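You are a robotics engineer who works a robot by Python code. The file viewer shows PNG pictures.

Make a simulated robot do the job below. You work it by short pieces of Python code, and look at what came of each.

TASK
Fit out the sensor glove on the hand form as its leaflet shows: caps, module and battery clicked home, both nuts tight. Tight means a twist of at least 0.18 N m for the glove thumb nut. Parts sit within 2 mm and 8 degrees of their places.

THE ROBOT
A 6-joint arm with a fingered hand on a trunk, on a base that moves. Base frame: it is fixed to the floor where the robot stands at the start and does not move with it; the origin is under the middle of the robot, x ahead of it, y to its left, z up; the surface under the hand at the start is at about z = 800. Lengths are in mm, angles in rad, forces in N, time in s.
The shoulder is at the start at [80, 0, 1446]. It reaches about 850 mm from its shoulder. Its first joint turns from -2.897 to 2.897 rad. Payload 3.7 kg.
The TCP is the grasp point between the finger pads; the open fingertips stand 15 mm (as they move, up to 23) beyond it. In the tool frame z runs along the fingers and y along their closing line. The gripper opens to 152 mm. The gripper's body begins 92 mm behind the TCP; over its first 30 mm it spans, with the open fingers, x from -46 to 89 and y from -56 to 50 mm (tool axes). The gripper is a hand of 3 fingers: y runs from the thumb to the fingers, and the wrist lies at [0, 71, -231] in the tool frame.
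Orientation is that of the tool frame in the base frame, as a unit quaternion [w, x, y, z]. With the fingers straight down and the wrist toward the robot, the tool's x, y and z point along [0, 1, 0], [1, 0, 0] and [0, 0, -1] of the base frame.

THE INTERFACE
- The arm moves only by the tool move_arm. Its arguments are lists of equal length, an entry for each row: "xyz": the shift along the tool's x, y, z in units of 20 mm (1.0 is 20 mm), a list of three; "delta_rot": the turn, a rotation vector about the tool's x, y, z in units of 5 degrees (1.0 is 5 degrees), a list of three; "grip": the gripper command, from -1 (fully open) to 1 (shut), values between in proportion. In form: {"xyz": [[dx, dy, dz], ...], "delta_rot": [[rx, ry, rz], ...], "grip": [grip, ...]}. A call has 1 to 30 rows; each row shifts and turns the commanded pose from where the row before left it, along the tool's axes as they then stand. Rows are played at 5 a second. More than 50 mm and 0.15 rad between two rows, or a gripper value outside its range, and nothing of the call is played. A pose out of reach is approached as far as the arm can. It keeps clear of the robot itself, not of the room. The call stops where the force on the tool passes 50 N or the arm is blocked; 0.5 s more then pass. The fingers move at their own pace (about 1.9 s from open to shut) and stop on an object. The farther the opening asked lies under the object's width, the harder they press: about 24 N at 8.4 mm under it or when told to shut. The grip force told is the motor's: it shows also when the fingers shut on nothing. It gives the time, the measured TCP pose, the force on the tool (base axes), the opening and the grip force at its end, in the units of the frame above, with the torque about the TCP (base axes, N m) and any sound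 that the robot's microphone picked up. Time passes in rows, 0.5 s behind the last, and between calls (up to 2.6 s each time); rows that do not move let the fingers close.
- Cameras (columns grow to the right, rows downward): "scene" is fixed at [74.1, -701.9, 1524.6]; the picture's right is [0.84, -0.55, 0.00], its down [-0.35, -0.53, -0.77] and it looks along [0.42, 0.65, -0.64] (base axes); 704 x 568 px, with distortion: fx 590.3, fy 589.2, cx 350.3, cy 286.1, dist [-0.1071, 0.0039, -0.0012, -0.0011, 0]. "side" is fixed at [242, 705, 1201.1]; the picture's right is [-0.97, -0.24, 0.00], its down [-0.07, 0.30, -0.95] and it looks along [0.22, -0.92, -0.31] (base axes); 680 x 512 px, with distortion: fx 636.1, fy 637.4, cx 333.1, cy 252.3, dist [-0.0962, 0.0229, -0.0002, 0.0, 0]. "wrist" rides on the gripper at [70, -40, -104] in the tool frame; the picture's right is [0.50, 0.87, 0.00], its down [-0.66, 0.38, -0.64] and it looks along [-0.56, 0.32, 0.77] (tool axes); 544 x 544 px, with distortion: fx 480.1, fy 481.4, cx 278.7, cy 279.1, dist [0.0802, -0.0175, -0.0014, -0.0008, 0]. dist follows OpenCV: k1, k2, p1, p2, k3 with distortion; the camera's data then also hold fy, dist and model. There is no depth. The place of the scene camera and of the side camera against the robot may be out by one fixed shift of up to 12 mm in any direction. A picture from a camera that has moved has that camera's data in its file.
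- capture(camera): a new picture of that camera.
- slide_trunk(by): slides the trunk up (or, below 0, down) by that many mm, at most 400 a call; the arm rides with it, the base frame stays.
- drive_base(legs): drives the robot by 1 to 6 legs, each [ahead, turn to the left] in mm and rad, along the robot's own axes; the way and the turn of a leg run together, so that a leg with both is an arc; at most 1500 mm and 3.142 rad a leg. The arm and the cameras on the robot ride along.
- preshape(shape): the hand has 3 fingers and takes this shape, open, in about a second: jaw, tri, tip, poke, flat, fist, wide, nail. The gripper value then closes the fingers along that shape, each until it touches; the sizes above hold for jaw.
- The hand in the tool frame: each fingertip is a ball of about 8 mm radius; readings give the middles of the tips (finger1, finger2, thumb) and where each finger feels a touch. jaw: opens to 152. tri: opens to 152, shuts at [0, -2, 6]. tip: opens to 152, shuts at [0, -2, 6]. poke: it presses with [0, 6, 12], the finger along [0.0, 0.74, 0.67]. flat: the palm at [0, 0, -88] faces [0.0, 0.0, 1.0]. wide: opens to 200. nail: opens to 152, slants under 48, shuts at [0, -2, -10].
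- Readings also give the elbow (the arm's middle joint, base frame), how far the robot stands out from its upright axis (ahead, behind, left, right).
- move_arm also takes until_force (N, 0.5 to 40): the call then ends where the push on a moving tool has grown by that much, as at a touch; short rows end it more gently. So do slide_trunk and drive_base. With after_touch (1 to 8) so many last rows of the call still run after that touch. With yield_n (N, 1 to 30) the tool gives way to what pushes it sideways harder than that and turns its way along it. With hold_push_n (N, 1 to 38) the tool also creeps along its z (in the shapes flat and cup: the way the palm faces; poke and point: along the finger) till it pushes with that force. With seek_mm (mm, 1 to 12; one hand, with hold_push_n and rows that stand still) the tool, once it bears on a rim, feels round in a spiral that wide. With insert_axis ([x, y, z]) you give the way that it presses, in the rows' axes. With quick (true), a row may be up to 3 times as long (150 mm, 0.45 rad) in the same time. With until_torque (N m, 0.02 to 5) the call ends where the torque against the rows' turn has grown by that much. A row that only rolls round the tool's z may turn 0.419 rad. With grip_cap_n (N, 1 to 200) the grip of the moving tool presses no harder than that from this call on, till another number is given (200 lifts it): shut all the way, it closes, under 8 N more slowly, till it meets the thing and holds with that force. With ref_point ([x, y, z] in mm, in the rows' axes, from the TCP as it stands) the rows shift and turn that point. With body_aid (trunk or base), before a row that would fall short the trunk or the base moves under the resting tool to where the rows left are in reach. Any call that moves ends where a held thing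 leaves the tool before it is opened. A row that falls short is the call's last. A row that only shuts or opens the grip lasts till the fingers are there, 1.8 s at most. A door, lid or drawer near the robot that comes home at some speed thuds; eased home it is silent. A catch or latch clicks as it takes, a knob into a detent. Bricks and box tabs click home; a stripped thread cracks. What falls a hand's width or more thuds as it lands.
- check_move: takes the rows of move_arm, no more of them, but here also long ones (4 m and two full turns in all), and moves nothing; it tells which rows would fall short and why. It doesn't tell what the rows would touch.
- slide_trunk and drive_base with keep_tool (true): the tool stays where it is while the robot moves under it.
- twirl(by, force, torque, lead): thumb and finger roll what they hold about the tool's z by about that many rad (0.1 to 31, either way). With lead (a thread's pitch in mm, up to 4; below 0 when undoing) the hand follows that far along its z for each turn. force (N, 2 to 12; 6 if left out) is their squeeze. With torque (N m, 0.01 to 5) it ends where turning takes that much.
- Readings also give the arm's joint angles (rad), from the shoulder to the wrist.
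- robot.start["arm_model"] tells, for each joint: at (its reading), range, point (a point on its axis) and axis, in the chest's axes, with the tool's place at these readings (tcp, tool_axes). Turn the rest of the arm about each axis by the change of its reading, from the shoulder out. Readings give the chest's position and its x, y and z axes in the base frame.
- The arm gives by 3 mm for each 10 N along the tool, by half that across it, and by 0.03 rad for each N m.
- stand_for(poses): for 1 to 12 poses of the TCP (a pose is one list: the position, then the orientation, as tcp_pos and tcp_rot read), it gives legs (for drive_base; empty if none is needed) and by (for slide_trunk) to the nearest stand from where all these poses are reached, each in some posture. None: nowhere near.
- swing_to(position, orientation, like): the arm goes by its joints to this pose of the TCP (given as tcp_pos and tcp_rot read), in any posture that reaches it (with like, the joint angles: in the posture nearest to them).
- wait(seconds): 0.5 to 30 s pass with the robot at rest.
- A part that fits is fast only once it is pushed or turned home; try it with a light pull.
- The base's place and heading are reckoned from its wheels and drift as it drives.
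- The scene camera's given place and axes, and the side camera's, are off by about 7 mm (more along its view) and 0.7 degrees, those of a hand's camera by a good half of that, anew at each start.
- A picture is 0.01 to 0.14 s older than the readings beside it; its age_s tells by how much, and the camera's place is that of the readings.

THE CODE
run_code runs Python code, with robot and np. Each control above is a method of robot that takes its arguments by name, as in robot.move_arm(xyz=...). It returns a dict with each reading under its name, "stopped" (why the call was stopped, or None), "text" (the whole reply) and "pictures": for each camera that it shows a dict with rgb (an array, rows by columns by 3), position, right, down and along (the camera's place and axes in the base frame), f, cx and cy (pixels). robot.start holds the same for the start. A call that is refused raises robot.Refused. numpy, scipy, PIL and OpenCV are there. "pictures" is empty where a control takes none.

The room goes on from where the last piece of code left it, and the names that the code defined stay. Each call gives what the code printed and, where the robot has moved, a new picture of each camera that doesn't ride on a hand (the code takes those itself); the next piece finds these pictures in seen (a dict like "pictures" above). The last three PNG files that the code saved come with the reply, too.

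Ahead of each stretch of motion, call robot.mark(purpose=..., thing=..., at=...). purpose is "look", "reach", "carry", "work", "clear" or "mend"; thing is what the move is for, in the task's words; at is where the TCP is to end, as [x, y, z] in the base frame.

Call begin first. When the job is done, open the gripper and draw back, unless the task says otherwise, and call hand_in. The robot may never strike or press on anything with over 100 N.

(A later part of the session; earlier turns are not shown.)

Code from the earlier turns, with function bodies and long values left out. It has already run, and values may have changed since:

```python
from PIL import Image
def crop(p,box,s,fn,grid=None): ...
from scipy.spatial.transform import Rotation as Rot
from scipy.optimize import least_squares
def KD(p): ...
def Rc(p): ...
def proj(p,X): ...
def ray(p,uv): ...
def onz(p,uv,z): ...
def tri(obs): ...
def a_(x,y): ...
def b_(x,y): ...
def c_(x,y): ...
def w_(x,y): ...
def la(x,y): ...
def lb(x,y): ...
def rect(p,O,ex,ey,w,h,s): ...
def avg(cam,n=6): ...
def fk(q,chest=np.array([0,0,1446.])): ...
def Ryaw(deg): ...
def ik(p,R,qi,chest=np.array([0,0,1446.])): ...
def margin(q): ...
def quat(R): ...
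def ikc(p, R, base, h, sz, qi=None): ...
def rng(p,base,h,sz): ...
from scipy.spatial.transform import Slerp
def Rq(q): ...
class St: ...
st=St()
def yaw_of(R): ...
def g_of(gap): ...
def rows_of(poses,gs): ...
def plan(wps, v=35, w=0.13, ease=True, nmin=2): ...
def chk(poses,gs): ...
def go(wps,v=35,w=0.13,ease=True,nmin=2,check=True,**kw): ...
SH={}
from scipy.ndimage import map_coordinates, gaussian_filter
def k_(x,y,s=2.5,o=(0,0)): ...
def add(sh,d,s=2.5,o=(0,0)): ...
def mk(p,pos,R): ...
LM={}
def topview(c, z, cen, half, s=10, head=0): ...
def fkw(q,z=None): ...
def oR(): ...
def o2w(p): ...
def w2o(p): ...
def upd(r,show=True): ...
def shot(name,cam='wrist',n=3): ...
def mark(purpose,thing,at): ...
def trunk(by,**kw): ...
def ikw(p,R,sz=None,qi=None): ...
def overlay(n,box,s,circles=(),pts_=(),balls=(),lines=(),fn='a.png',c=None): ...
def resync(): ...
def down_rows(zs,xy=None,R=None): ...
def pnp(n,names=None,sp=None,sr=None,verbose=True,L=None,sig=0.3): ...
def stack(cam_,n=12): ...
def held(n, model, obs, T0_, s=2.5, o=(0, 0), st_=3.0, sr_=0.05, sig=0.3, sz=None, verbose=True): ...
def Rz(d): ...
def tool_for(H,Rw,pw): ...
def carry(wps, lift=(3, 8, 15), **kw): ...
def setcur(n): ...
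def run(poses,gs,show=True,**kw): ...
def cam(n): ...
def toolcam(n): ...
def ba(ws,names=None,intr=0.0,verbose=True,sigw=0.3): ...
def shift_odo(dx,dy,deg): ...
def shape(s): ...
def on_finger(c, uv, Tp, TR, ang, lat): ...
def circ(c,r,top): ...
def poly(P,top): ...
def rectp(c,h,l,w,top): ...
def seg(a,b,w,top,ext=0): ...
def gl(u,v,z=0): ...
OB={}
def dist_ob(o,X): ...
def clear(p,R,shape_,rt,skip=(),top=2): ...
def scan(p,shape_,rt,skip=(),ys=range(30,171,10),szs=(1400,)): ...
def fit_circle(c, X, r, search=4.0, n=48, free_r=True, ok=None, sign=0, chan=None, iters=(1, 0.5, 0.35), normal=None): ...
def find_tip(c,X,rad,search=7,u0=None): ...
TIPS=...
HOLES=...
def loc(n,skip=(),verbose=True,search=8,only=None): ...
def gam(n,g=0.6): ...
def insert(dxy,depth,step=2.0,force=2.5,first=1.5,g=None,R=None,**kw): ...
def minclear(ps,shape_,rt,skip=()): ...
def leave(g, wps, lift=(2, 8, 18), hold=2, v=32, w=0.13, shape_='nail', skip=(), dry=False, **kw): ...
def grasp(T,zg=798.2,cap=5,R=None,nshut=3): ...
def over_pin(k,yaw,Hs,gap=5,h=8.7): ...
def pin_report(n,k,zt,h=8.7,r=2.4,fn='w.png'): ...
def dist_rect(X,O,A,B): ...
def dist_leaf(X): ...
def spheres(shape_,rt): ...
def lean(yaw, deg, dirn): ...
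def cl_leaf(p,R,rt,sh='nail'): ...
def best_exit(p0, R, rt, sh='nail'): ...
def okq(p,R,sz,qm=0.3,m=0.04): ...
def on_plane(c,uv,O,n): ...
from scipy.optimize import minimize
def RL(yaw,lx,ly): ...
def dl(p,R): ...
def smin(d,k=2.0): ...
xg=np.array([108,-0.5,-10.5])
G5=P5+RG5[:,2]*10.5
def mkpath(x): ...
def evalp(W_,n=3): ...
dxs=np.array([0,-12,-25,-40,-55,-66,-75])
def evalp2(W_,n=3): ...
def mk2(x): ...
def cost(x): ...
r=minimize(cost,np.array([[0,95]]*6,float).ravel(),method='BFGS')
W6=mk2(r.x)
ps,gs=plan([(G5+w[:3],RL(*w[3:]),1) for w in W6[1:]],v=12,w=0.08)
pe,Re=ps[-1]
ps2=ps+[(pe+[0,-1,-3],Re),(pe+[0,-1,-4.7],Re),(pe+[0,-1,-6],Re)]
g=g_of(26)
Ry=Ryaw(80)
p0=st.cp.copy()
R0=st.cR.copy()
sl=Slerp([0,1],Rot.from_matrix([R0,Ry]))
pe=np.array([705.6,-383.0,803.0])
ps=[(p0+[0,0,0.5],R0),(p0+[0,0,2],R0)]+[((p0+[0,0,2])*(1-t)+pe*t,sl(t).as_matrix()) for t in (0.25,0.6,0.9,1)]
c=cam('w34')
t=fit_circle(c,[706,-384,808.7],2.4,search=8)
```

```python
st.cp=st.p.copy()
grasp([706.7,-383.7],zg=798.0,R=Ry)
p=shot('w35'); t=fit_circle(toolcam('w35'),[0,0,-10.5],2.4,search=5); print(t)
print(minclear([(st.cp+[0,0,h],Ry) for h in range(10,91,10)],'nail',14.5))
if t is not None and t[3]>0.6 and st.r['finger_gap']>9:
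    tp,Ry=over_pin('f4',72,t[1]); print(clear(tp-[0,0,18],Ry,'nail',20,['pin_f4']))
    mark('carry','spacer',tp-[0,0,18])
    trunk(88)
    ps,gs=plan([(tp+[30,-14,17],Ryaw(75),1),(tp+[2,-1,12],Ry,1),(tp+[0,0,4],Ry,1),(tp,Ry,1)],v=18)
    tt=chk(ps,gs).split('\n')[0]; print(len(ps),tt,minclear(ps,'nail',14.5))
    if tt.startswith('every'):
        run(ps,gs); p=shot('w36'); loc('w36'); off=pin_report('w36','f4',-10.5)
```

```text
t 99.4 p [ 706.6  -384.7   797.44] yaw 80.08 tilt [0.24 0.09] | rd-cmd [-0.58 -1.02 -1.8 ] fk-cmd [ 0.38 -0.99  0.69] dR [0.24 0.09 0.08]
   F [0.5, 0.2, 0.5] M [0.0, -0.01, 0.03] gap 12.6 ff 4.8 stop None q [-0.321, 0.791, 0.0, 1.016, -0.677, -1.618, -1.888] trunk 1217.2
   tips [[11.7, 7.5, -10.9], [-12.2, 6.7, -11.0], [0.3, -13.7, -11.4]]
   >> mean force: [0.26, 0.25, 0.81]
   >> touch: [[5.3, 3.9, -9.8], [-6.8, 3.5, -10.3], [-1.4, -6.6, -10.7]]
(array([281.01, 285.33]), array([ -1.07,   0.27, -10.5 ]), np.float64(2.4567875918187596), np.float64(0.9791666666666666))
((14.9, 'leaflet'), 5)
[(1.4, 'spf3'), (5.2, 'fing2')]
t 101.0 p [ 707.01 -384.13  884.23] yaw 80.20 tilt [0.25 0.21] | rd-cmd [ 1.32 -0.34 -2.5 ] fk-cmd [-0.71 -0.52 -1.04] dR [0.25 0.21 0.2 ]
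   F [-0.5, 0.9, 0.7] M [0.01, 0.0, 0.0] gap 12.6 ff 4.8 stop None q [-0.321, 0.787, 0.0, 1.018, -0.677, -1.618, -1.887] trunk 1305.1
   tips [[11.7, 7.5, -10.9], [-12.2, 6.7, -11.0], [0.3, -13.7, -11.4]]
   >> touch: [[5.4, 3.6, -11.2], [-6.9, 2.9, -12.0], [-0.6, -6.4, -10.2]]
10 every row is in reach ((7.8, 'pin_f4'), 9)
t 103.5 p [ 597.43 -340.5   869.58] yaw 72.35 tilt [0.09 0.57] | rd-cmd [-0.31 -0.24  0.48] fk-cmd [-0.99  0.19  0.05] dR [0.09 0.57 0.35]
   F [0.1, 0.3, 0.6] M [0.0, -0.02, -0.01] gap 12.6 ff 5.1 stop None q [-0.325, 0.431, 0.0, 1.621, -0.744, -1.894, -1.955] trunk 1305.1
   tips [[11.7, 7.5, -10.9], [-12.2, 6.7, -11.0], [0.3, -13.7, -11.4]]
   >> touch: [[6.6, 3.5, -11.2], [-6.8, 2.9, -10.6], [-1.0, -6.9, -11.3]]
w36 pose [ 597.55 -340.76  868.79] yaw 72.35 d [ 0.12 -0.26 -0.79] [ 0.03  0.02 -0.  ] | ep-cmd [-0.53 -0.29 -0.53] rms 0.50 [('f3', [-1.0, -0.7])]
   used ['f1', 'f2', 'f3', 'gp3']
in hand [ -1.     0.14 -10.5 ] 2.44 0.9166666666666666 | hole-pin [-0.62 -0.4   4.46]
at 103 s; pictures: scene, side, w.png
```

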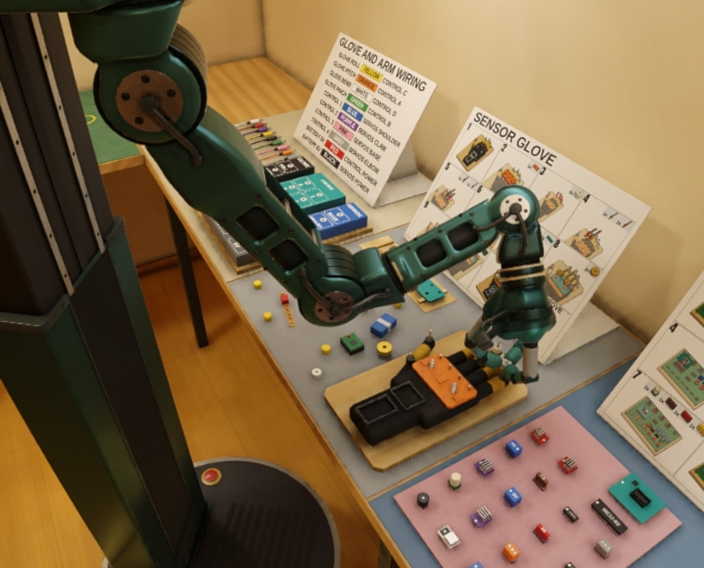

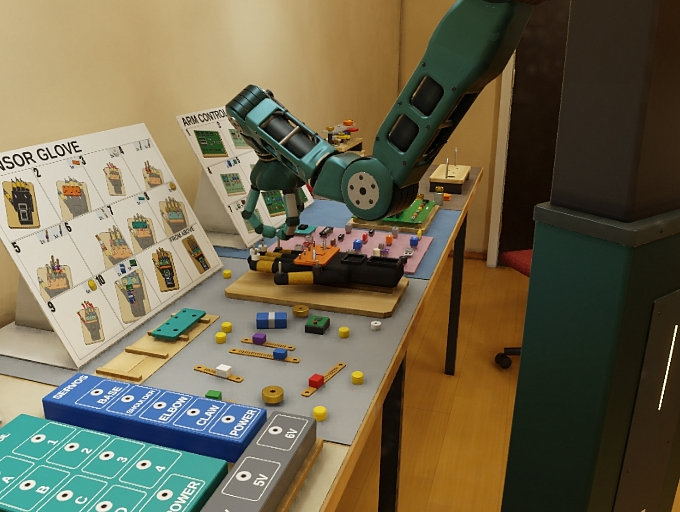

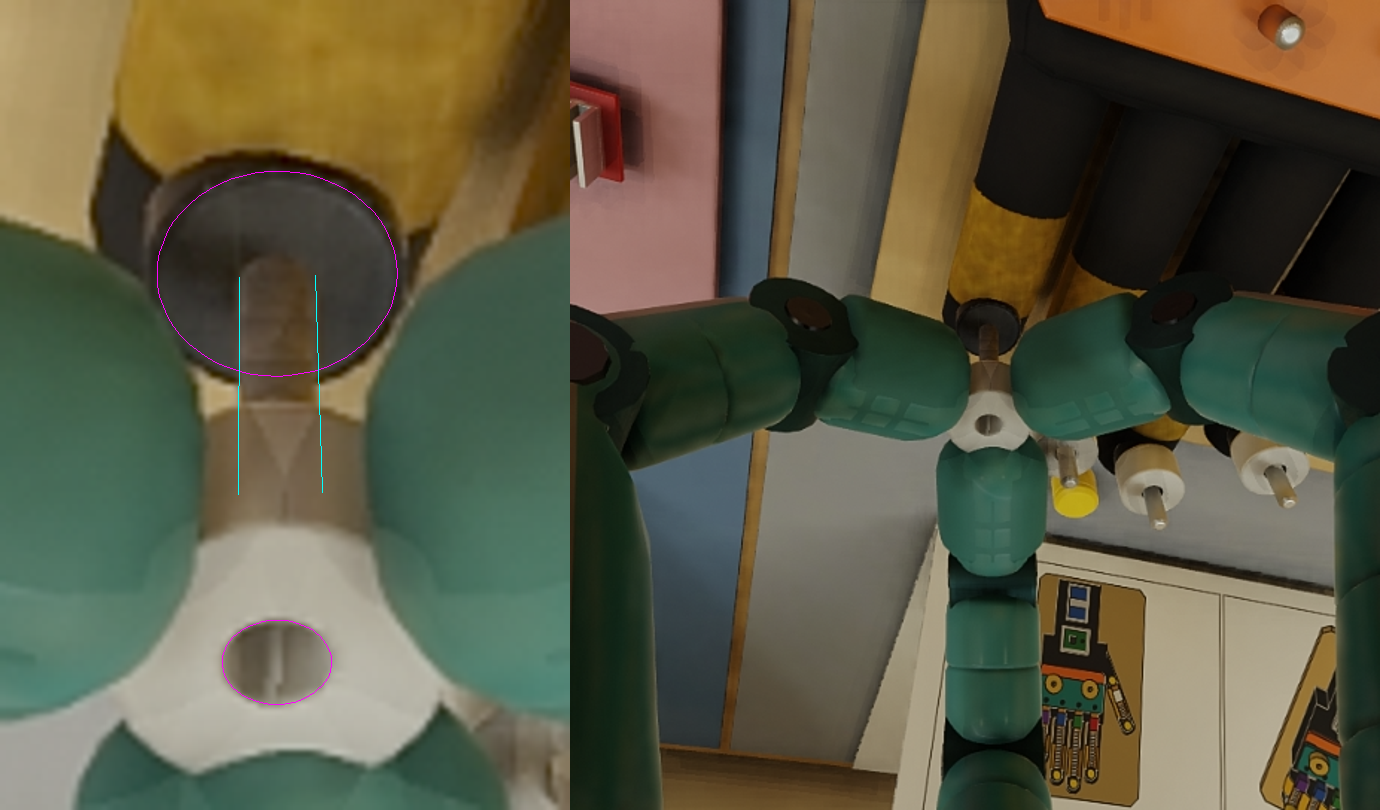

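```python
setcur('w36')
r=insert([0.9,0.5],17.0,first=1.0,step=2.0,force=5)
p=shot('w37'); loc('w37'); off=pin_report('w37','f4',-10.7)
```

```text
t 105.2 p [ 597.5  -340.32  863.81] yaw 72.35 tilt [-0.04  0.47] | rd-cmd [-1.26  0.36 12.01] fk-cmd [-0.64 -0.48 12.03] dR [-0.16 -0.12  0.  ]
   F [-0.5, 0.5, 2.3] M [0.0, -0.01, 0.04] gap 12.7 ff 5.0 stop stopped in row 6: the force on the tool changed by as much as was asked; the commanded pose now lies on the row's line, as far along as the tool got q [-0.325, 0.426, 0.0, 1.607, -0.74, -1.878, -1.939] trunk 1305.1
   tips [[11.7, 7.5, -10.9], [-11.8, 6.5, -10.5], [0.3, -13.7, -11.4]]
   >> touch: [[6.5, 3.5, -11.3], [-7.1, 2.6, -10.2], [-1.6, -8.5, -11.2]]
   >> stopped in row 6: the force on the tool changed by as much as was asked; the commanded pose now lies on the row's line, as far along as the tool got
   (resync)
w37 pose [ 597.93 -340.82  862.89] yaw 72.30 d [ 0.43 -0.49 -0.92] [ 0.05  0.03 -0.06] | ep-cmd [ 0.43 -0.49 -0.92] rms 0.50 [('f3', [-0.7, -0.8])]
   used ['f2', 'f3', 'gp3']
in hand [ -1.2    0.25 -10.7 ] 2.53 0.9791666666666666 | hole-pin [-0.02 -0.41 -1.24]
at 105 s; pictures: scene, side, w.png
```

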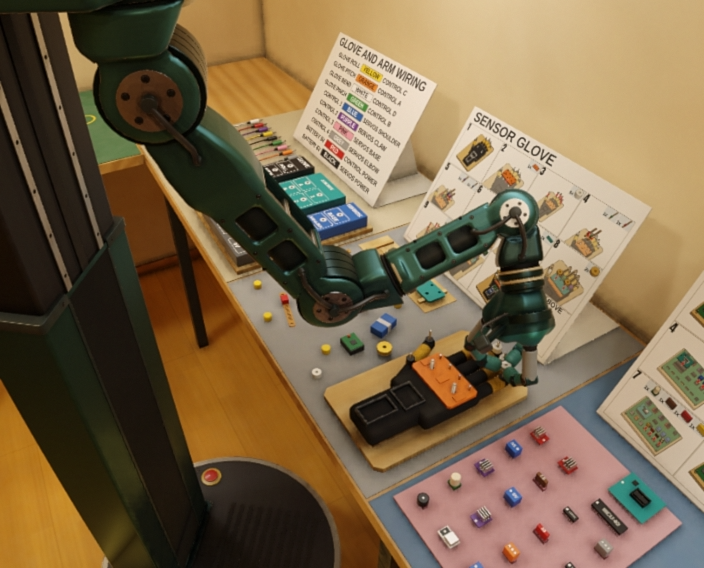

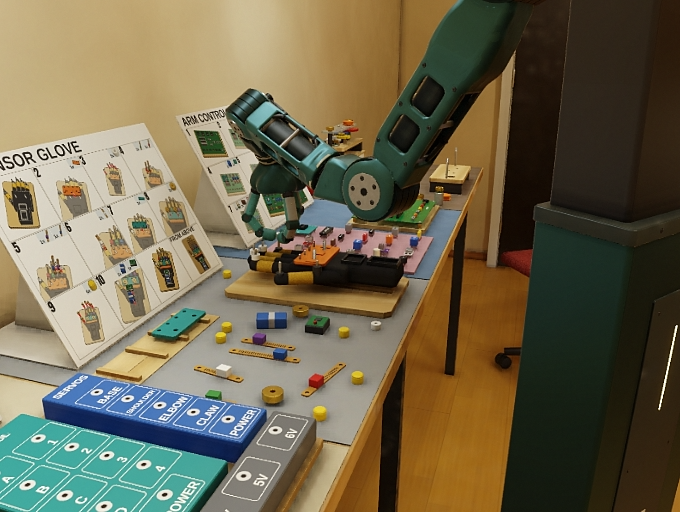

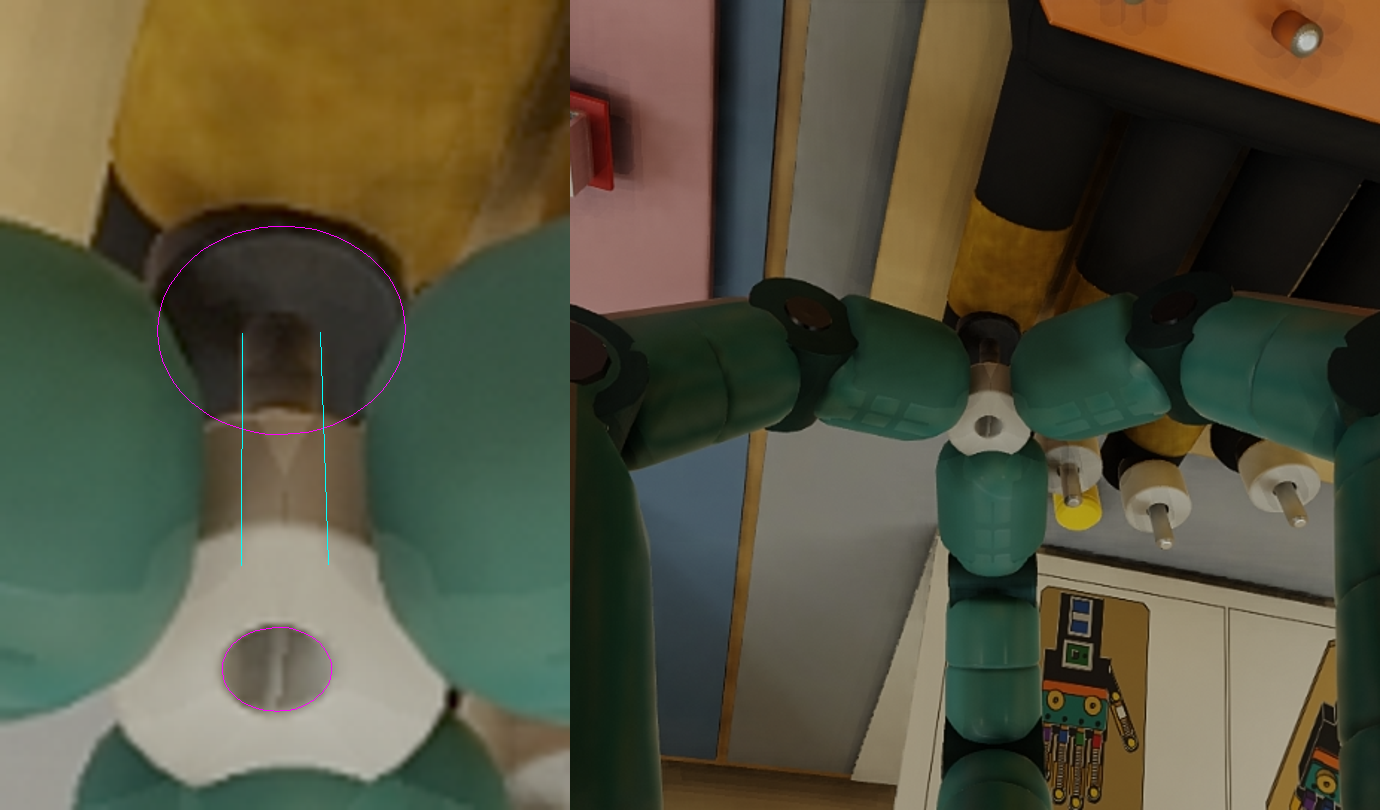

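```python
def slide_in(dxy,depth,force=5,lift=0.3):
    p0=st.cp.copy(); dxy=np.array(dxy,float)
    d=[np.r_[dxy*0.4,lift],np.r_[dxy*0.8,lift],np.r_[dxy,-0.2],np.r_[dxy,-1.2]]+[np.r_[dxy,-h] for h in list(np.arange(2.7,depth-0.5,2))+[depth]]
    return run([(p0+x,st.cR) for x in d],[st.g]*len(d),until_force=force)
setcur('w37')
slide_in([1.1,0.4],11.0)
p=shot('w38'); loc('w38'); off=pin_report('w38','f4',-10.7)
```

```text
t 107.5 p [ 600.28 -339.63  851.18] yaw 72.35 tilt [-0.04  0.47] | rd-cmd [ 1.57  1.17 -1.09] fk-cmd [ 0.95  0.41 -0.33] dR [-0.05 -0.03  0.06]
   F [-0.7, 0.5, -0.7] M [0.04, 0.03, 0.03] gap 12.1 ff 4.9 stop None q [-0.328, 0.421, 0.0, 1.567, -0.731, -1.848, -1.906] trunk 1305.1
   tips [[12.5, 6.9, -9.9], [-10.9, 7.2, -9.6], [0.3, -13.7, -11.4]]
   >> touch: [[6.2, 3.1, -10.9], [-5.5, 2.9, -9.8], [-1.2, -7.6, -10.9]]
w38 pose [ 600.45 -340.13  850.62] yaw 72.27 d [ 0.16 -0.5  -0.56] [-0.07 -0.01 -0.09] | ep-cmd [ 1.42  0.28 -1.27] rms 0.40 [('f1', [-1.0, -0.1])]
   used ['f1', 'f2', 'f3', 'gp3']
in hand [ -0.49  -0.09 -10.7 ] 2.51 0.7708333333333334 | hole-pin [  1.73   0.17 -13.5 ]
at 108 s; pictures: scene, side, w.png
```

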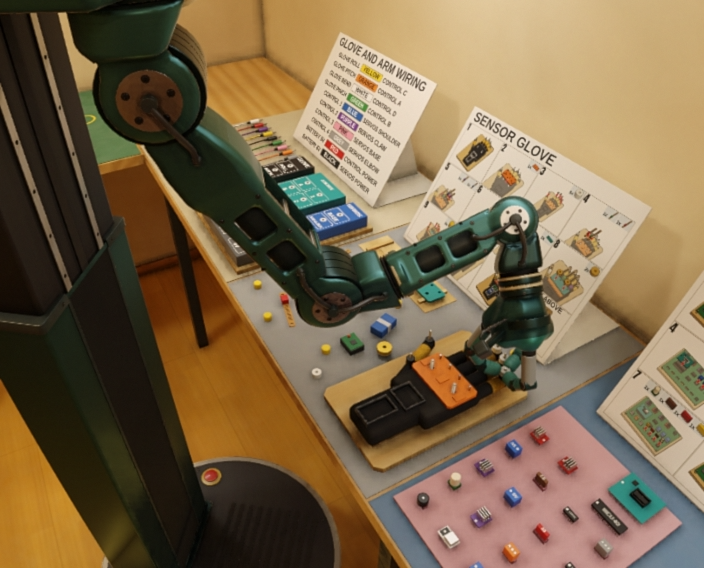

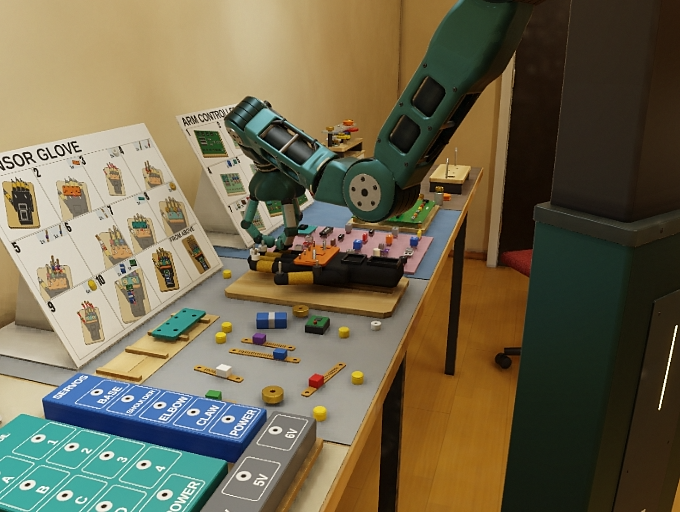

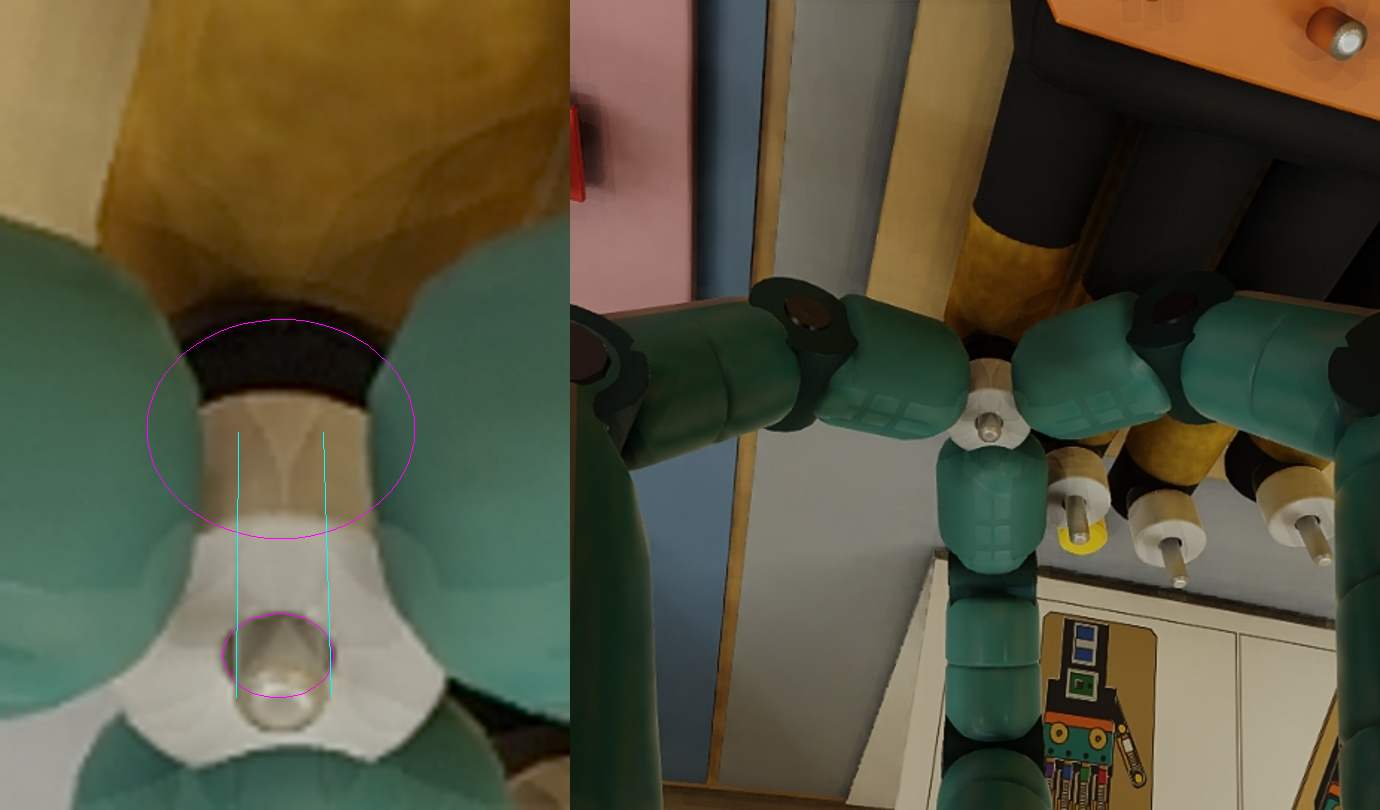

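```python
OB['spf4']=circ(LM['f4'],7.5,855.8)
setcur('w38'); g=g_of(26); T=LM['sp3']
print([ (y,[sz for sz in range(1400,1481,10) if okq(np.r_[T[:2],z],Ryaw(y),sz)][:1]) for y,z in [(52,798),(52,830),(60,850),(75,890)]])
mark('clear','spacer',[575,-310,893])
r=leave(g,[(st.cp+[-6,6,34],Ryaw(76),g),((575,-312,894),Ryaw(84),g)],skip=['spf4','pin_f4'],v=25)
mark('reach','spacer',[T[0],T[1],798.5])
trunk(172,keep_tool=True)
p=shot('w39'); loc('w39')
Ry=Ryaw(53)
ps,gs=plan([((480,-225,893),Ryaw(80),g),((T[0]+14,T[1]-4,850),Ryaw(64),g),((T[0],T[1],826),Ry,g),((T[0],T[1],814),Ry,g)],v=30)
tt=chk(ps,gs).split('\n')[0]; print(len(ps),tt,minclear(ps,'nail',21))
if tt.startswith('every'):
    run(ps,gs); p=shot('w40'); loc('w40')
a=Image.fromarray(SH['w39']['rgb']).resize((700,700)); im=Image.new('RGB',(1400,700)); im.paste(a,(0,0))
if 'w40' in SH: im.paste(Image.fromarray(SH['w40']['rgb']).resize((700,700)),(700,0))
im.save('w.png')
```

```text
[(52, [1430]), (52, [1460]), (60, [1460]), (75, [1460])]
9 every row is in reach ((0.3, 'spf3'), 0)
t 110.6 p [ 572.95 -310.26  894.92] yaw 83.64 tilt [ 0.1  -0.24] | rd-cmd [-1.63  2.11  0.9 ] fk-cmd [-2.47  1.38  0.93] dR [ 0.1  -0.24 -0.36]
   F [0.0, -0.4, 0.6] M [0.03, 0.02, -0.01] gap 25.9 ff 0.1 stop None q [-0.365, 0.33, 0.0, 1.897, -0.728, -1.927, -2.173] trunk 1305.1
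   tips [[17.5, 10.5, -10.4], [-17.9, 10.1, -10.0], [-0.6, -20.6, -10.2]]
t 113.7 p [ 573.51 -311.28  893.9 ] yaw 83.53 tilt [ 0.1  -0.24] | rd-cmd [-1.35  0.5  -1.1 ] fk-cmd [-1.64  0.93  0.9 ] dR [ 0.1  -0.24 -0.47]
   F [0.3, -0.2, 0.8] M [-0.02, -0.04, -0.05] gap 25.9 ff 0.0 stop None q [-0.365, 0.225, 0.0, 1.374, -0.681, -1.44, -1.766] trunk 1477.9
   tips [[17.5, 10.5, -10.4], [-17.9, 10.1, -10.0], [-0.6, -20.6, -10.2]]
w39 pose [ 573.05 -310.82  893.  ] yaw 83.52 d [-0.45  0.46 -0.9 ] [-0.08  0.03 -0.01] | ep-cmd [-1.95  1.18 -1.  ] rms 0.27 []
   used ['f1', 'f3', 'studA', 'gp1', 'gp2', 'gp3', 'gp4']
13 every row is in reach ((10.1, 'sp3'), 12)
t 116.7 p [ 383.85 -144.47  812.77] yaw 52.64 tilt [ 0.03 -0.25] | rd-cmd [-1.14  2.9  -2.4 ] fk-cmd [-1.23  3.03 -0.07] dR [ 0.03 -0.25 -0.36]
   F [0.9, 0.0, 0.0] M [-0.02, -0.02, 0.01] gap 25.9 ff 0.0 stop None q [-0.845, -0.246, 0.0, 1.587, -0.492, -1.838, -0.791] trunk 1477.9
   tips [[17.5, 10.5, -10.4], [-17.9, 10.1, -10.0], [-0.6, -20.6, -10.2]]
w40 pose [ 383.94 -145.03  812.9 ] yaw 52.64 d [ 0.09 -0.56  0.13] [-0. -0. -0.] | ep-cmd [-1.09  2.4  -1.1 ] rms 0.02 []
   used ['sp3']
at 117 s; pictures: scene, side, w.png
```

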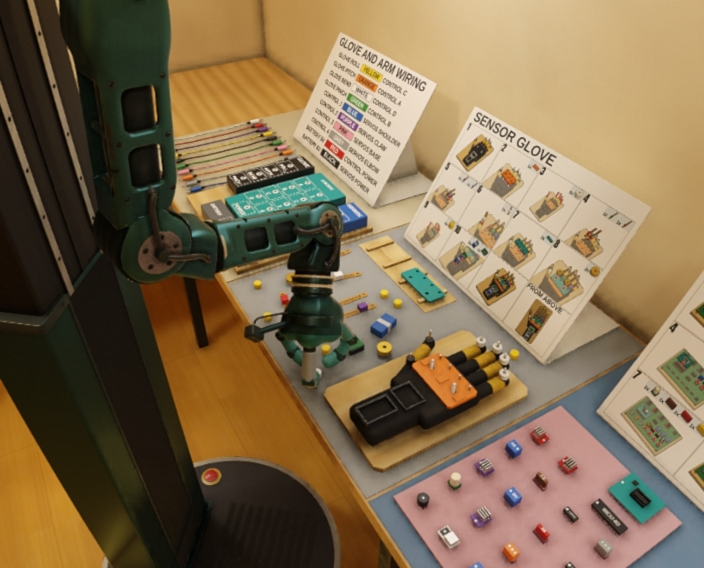

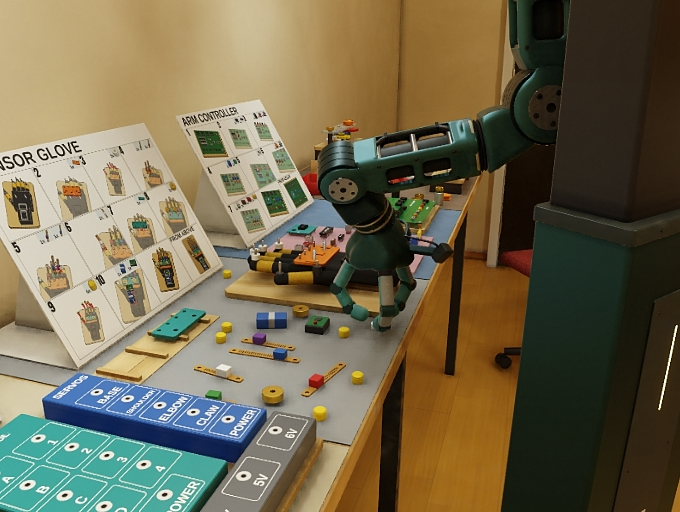

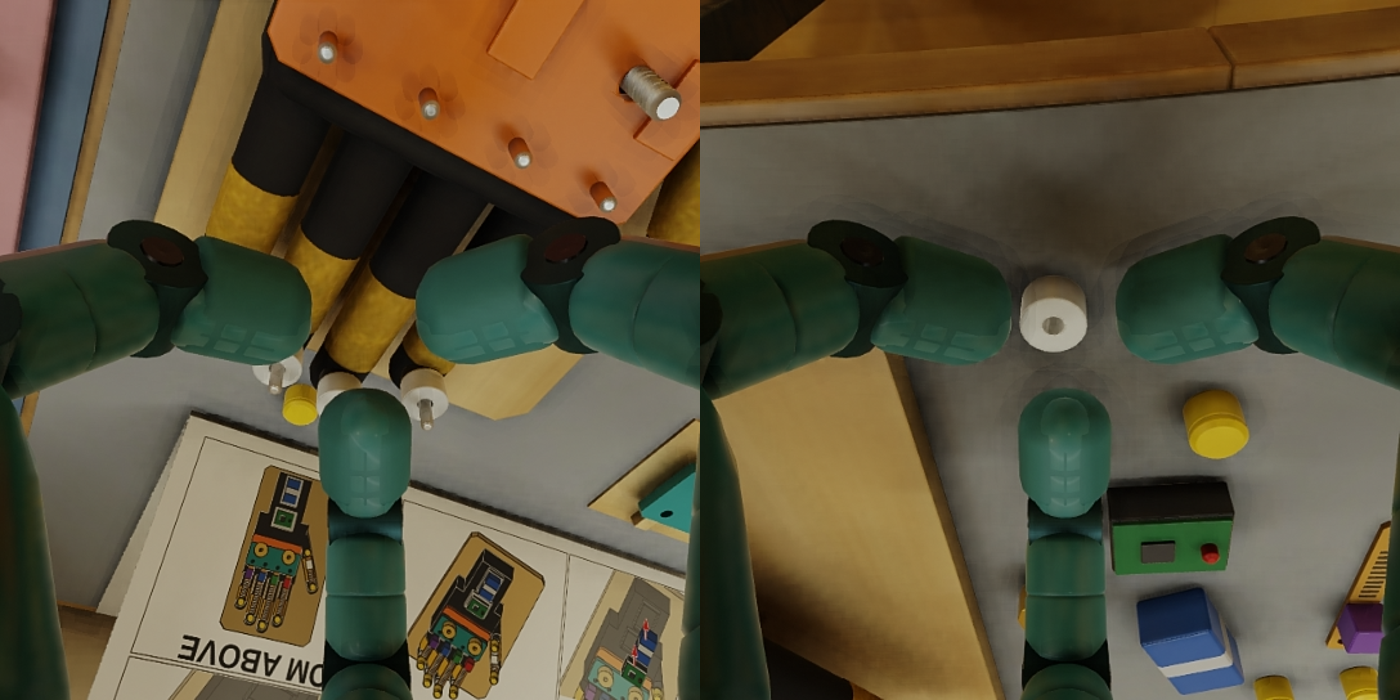

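```python
setcur('w40'); st.cR=Ry
grasp(T,R=Ry)
del OB['sp3']; del HOLES['sp3']
p=shot('w41'); t=fit_circle(toolcam('w41'),[0,0,-10.8],2.4,search=5); print(t)
if t is not None and t[3]>0.6 and st.r['finger_gap']>9:
    tp,Ry=over_pin('thumbtip',88,t[1],gap=4.5); print(clear(tp-[0,0,19],Ry,'nail',20,['pin_thumbtip']))
    mark('carry','spacer',tp-[0,0,19])
    carry([(st.cp+[22,2,55],Ryaw(64),1),(tp+[-45,32,22],Ryaw(83),1),(tp+[-2,2,13],Ry,1),(tp+[0,0,5],Ry,1),(tp,Ry,1)],lift=(4,12,20),v=25)
    p=shot('w42'); loc('w42'); off=pin_report('w42','thumbtip',-10.8)
```

```text
t 119.3 p [ 384.22 -149.1   799.71] yaw 52.64 tilt [-0.11 -0.33] | rd-cmd [-0.7  -1.81  1.  ] fk-cmd [-0.92 -1.54  2.03] dR [-0.11 -0.33 -0.36]
   F [0.4, 0.7, -0.2] M [0.0, 0.01, 0.01] gap 12.6 ff 4.5 stop None q [-0.822, -0.23, 0.0, 1.518, -0.497, -1.782, -0.787] trunk 1477.8
   tips [[11.4, 7.6, -11.3], [-11.2, 6.7, -9.8], [-0.5, -13.2, -11.9]]
   >> mean force: [-0.02, -0.07, 0.18]
   >> touch: [[7.1, 2.3, -11.5], [-5.9, 3.4, -10.0], [0.8, -8.1, -11.0]]
(array([282.46, 279.46]), array([  1.08,  -0.53, -10.8 ]), np.float64(2.399108808921453), np.float64(0.9583333333333334))
[(1.2, 'palm'), (3.1, 'orange')]
t 122.8 p [ 557.21 -216.66  871.24] yaw 87.77 tilt [ 0.22 -0.24] | rd-cmd [ 0.23 -1.37  2.27] fk-cmd [-0.1  -1.54  3.14] dR [ 0.22 -0.23 -0.23]
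   F [-0.6, 0.0, -0.1] M [0.0, 0.05, -0.02] gap 12.6 ff 5.2 stop None q [-0.613, 0.103, 0.0, 1.45, -0.695, -1.517, -1.6] trunk 1477.9
   tips [[12.2, 7.0, -9.4], [-11.2, 6.7, -9.8], [-0.5, -13.2, -11.9]]
   >> touch: [[6.8, 3.0, -10.0], [-5.8, 3.2, -10.2], [0.9, -7.9, -11.0]]
w42 pose [ 556.97 -216.37  869.87] yaw 87.61 d [-0.24  0.29 -1.36] [-0.01  0.01 -0.17] | ep-cmd [-0.17 -1.17  1.34] rms 0.38 [('f1', [-1.4, -0.1])]
   used ['f1', 'gp1', 'gp2', 'tealA', 'tealB', 'teal2', 'teal3', 'teal4']
in hand [  1.13  -0.63 -10.8 ] 2.38 0.9583333333333334 | hole-pin [-0.24 -1.27  5.84]
at 123 s; pictures: scene, side, w.png
```

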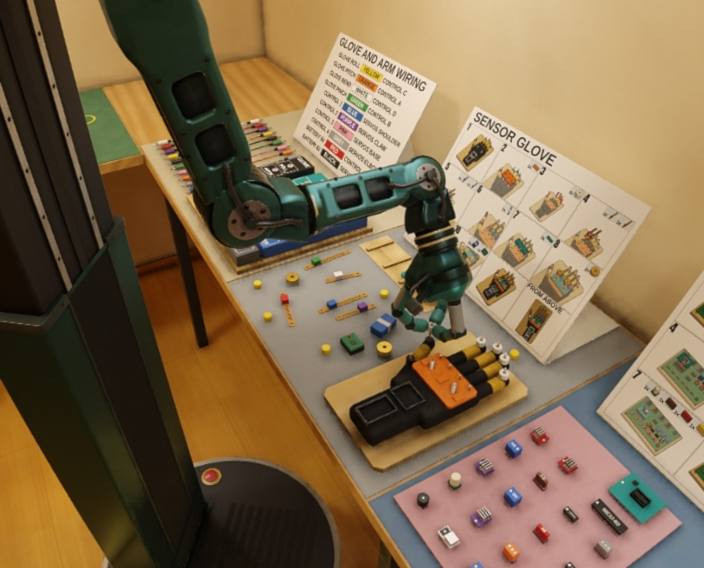

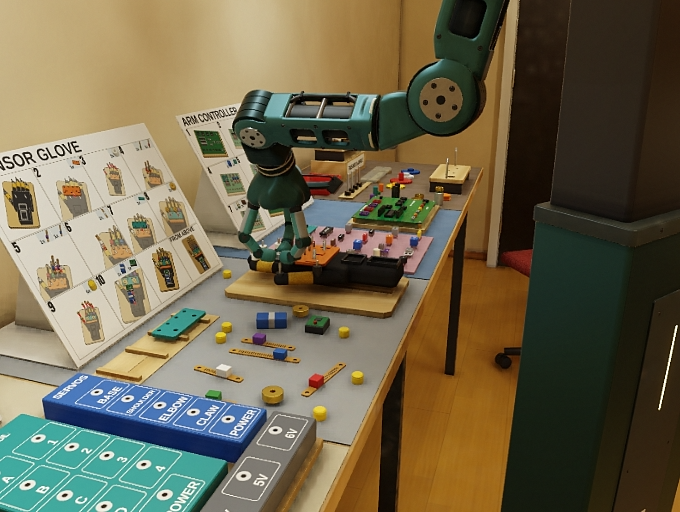

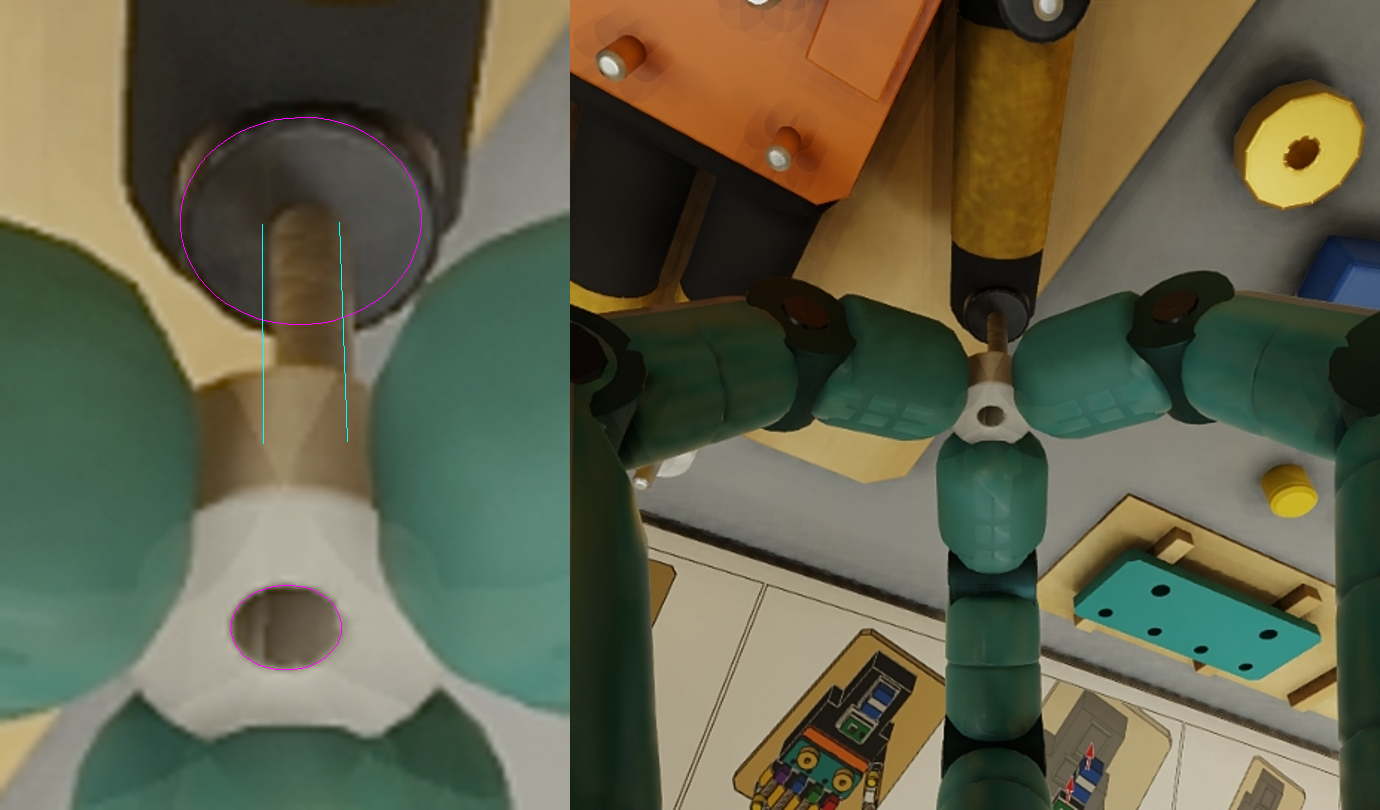

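```python
def fit_pin(c,X,rad=2.0,ch=0.8,L=5.0,search=3.0,u0=None):
    # fit the outline of a pin's top end (far arc + both sides); returns pixel of the top's centre
    X=np.array(X,float).copy()
    if u0 is not None: X=onz(c,u0,X[2])
    img=np.stack([gaussian_filter(c['rgb'][...,i].astype(float),0.6) for i in range(3)],-1)
    v=X-c['position']; v[2]=0; v/=np.linalg.norm(v); e=np.array([-v[1],v[0],0])
    a=np.radians(np.linspace(-85,85,15)); Nn=[np.cos(t)*v+np.sin(t)*e for t in a]; Pn=[rad*n_-[0,0,ch] for n_ in Nn]
    for h in np.linspace(ch+0.7,L,5):
        for s in (1,-1): Nn.append(s*e); Pn.append(s*e*rad-[0,0,h])
    Nn=np.array(Nn);Pn=np.array(Pn); n=len(Pn)
    for it in (1,0.55,0.4):
        uv=proj(c,X+Pn)
        if uv.min()<4 or uv.max()>c['rgb'].shape[0]-5: return None
        nn=proj(c,X+Pn+0.1*Nn)-uv; nn/=np.linalg.norm(nn,axis=1,keepdims=True)
        s=np.arange(-search*it*0.6-0.5,search*it+0.51,0.25); Pp=uv[:,None,:]+s[None,:,None]*nn[:,None,:]
        V=np.stack([map_coordinates(img[...,i],[Pp[...,1],Pp[...,0]],order=1) for i in range(3)],-1)
        Gm=np.linalg.norm(V[:,4:]-V[:,:-4],axis=2); sm=s[2:-2]; j=Gm.argmax(1); good=(j>0)&(j<len(sm)-1)&(Gm.max(1)>6); Q=uv+sm[j][:,None]*nn
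        if good.sum()<10: return None
        f=lambda x:((proj(c,X+[x[0],x[1],0]+Pn)-Q)*nn).sum(1)[good]
        r=least_squares(f,np.zeros(2),loss='cauchy',f_scale=0.35); X=X+[r.x[0],r.x[1],0]
    ok=np.zeros(n,bool); ok[np.where(good)[0]]=np.abs(r.fun)<0.55
    if ok[3:12].sum()<4: return None
    return proj(c,X)[0],ok.mean()
tiles=[]; CAND={}
for n in ['w8','w9','w10','w11','w17','w20','w21','w25','w26','w27','w36','w37','w38','w39','w42']:
    c=cam(n); out=[]
    for k in TIPS:
        if (LM[k]-c['position'])@Rc(c)[:,2]<40: continue
        t=find_tip(c,LM[k],TIPS[k],5)
        if t is None or t[1]<12: continue
        f=fit_pin(c,LM[k],3.0 if 'stud' in k else 2.0,ch=0.9 if 'stud' in k else 0.8,u0=0.5*(t[0]+proj(c,LM[k])[0]))
        if f is not None and f[1]>0.5:
            CAND[(n,k)]=f[0]; out.append((k,(f[0]-t[0]).round(1).tolist(),round(f[1],2)))
            u=f[0]; b=(int(u[0])-14,int(u[1])-14,int(u[0])+14,int(u[1])+14); Xn=onz(c,u,LM[k][2])
            tiles.append(overlay(n,b,4,circles=[(Xn-[0,0,0.8],3.0 if 'stud' in k else 2.0)],fn=None))
    print(n,out)
im=Image.new('RGB',(112*12,112*((len(tiles)+11)//12)))
for i,a in enumerate(tiles): im.paste(a,(112*(i%12),112*(i//12)))
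im.save('a.png')
```

```text
w8 [('f1', [0.3, -0.7], np.float64(0.76)), ('f2', [0.4, -0.9], np.float64(0.68)), ('thumbtip', [0.5, 0.2], np.float64(0.76))]
w9 [('f1', [0.4, -0.4], np.float64(0.72)), ('f2', [-0.6, 1.6], np.float64(0.76))]
w10 [('f1', [0.1, -0.5], np.float64(0.76)), ('f2', [-0.4, -0.0], np.float64(0.72)), ('thumbbase', [1.6, 0.4], np.float64(0.72)), ('studA', [0.3, -0.4], np.float64(0.64)), ('studB', [0.9, -1.3], np.float64(0.52))]
w11 [('f1', [0.2, -1.0], np.float64(0.76)), ('f2', [0.6, -1.1], np.float64(0.72)), ('f3', [-1.2, 0.6], np.float64(0.6)), ('thumbtip', [0.1, -0.1], np.float64(0.8)), ('thumbbase', [0.6, 0.3], np.float64(0.56)), ('studA', [0.1, -1.3], np.float64(0.56)), ('gp1', [0.3, -0.3], np.float64(0.68)), ('gp2', [0.1, -0.6], np.float64(0.72)), ('gp3', [0.7, -1.1], np.float64(0.52)), ('gp4', [1.1, -1.0], np.float64(0.52))]
w17 [('f1', [1.1, 2.0], np.float64(0.96)), ('f2', [0.6, 2.3], np.float64(0.88))]
w20 [('f3', [-0.2, 1.1], np.float64(0.92)), ('f4', [0.4, 1.1], np.float64(1.0))]
w21 [('f1', [0.2, 0.7], np.float64(0.8)), ('f2', [0.1, 0.5], np.float64(0.76)), ('f4', [0.8, 2.4], np.float64(0.92))]
w25 []
w26 [('f1', [0.1, 0.3], np.float64(0.76)), ('f2', [0.0, 0.3], np.float64(0.72)), ('f4', [1.3, 0.3], np.float64(0.68))]
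w27 [('f1', [0.2, 0.7], np.float64(0.84)), ('f4', [1.0, 0.8], np.float64(0.64))]
w36 [('f1', [0.1, 0.8], np.float64(0.84)), ('f2', [0.1, 1.1], np.float64(0.76)), ('f3', [-0.8, 1.1], np.float64(0.84)), ('gp3', [1.4, 0.4], np.float64(0.84))]
w37 [('f1', [0.0, 1.0], np.float64(0.8)), ('f2', [0.3, 1.2], np.float64(0.6)), ('f3', [-0.6, 1.1], np.float64(0.92)), ('gp3', [-0.7, -1.2], np.float64(0.68))]
w38 [('f1', [-1.4, 1.2], np.float64(0.76)), ('f2', [0.3, 1.7], np.float64(0.56)), ('f3', [0.0, 2.2], np.float64(1.0))]
w39 [('f1', [-0.2, 0.3], np.float64(0.8)), ('f3', [-0.5, 1.2], np.float64(0.64)), ('studA', [-1.6, -1.4], np.float64(0.76)), ('gp1', [-0.1, -0.8], np.float64(0.72)), ('gp2', [-0.5, -1.3], np.float64(0.72)), ('gp3', [0.7, 1.2], np.float64(0.76))]
w42 []
at 123 s; pictures: a.png
```

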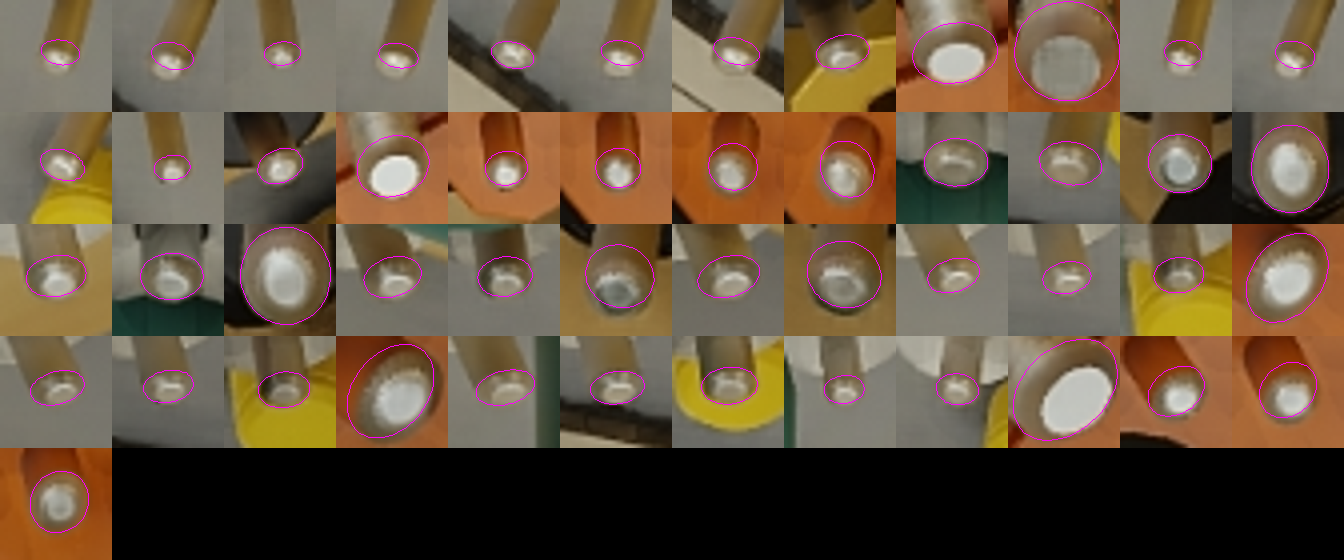

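```python
import re
def tips_of(t): return np.array(eval(re.search(r'base frame\): (\[\[.*\]\])',t).group(1)))
def aim():
    # where the commanded pose stands, from check_move (moves nothing)
    out=[]; Ro=oR().T@st.cR
    for i,(rz) in enumerate((0,36,0,36)):
        d=np.array([0.25*i,0.25*i,0.25*i])-0.375
        t=robot.check_move(xyz=[(Ro.T@d/20).tolist()],delta_rot=[[0,0,rz]],grip=[st.g])['text']
        out.append(tips_of(t).mean(0)-d)
    m=np.mean(out,0)-Ro[:,2]*np.mean(np.array(st.r['fingertips'])[:,2])
    return o2w(m)
A=aim(); print('aim',A,'belief',st.cp,'seen',SH['w42']['ep'],'read',st.p)
```

```text
aim [ 556.78 -216.22  869.97] belief [ 557.15 -215.21  868.53] seen [ 556.97 -216.37  869.87] read [ 557.21 -216.66  871.24]
at 123 s; pictures: scene, side
```

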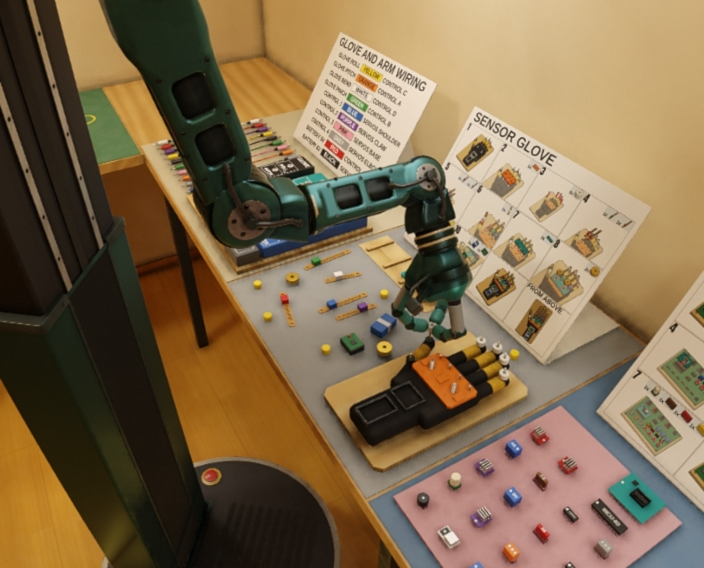

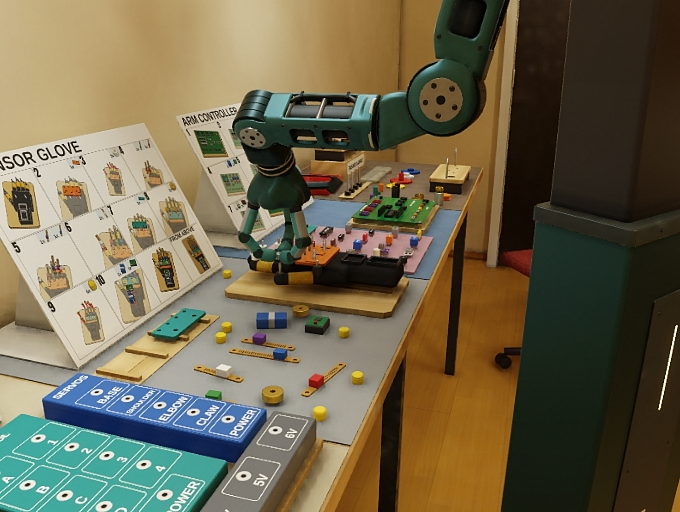

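```python
ERR=[]
def sync(n=None,gain=0.3):
    A=aim(); 
    if n is not None:
        e=SH[n]['ep']-A; ERR.append((n,A.copy(),e)); print('seen-aim',e); st.cp=A+gain*e; st.cR=SH[n]['eR'].copy() if np.linalg.norm(Rot.from_matrix(SH[n]['eR']@st.cR.T).as_rotvec())>0.02 else st.cR
    else: st.cp=A
    return st.cp
sync('w42')
tgt=SH['w42']['ep'][:2]+[0.35,1.8]
r=insert(tgt-st.cp[:2],17.5,first=1.0,step=2.0,force=5)
p=shot('w43'); loc('w43'); off=pin_report('w43','thumbtip',-10.6); sync('w43')
```

```text
seen-aim [ 0.2  -0.15 -0.09]
t 125.3 p [ 556.74 -214.18  853.79] yaw 87.77 tilt [ 0.22 -0.24] | rd-cmd [-0.92  0.51  0.86] fk-cmd [-0.24  0.28  1.84] dR [ 0.22 -0.23 -0.23]
   F [-0.2, -0.7, 1.1] M [0.0, -0.01, -0.01] gap 11.7 ff 4.9 stop None q [-0.62, 0.112, 0.0, 1.372, -0.698, -1.468, -1.55] trunk 1477.8
   tips [[12.2, 7.0, -9.4], [-11.2, 6.7, -9.8], [-0.5, -13.2, -11.9]]
   >> touch: [[6.4, 3.4, -10.3], [-5.4, 3.4, -10.4], [0.4, -8.7, -10.6]]
w43 pose [ 557.02 -214.5   853.04] yaw 87.69 d [ 0.28 -0.32 -0.74] [ 0.07  0.01 -0.08] | ep-cmd [-0.3   0.07  0.61] rms 0.17 []
   used ['thumbtip', 'thumbbase', 'tealA', 'tealB', 'teal1', 'teal2', 'teal3', 'teal4']
in hand [  1.04  -0.71 -10.6 ] 2.47 0.6875 | hole-pin [ -0.1    0.52 -11.19]
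seen-aim [-0.28 -0.02  0.58]
at 125 s; pictures: scene, side, w.png
```

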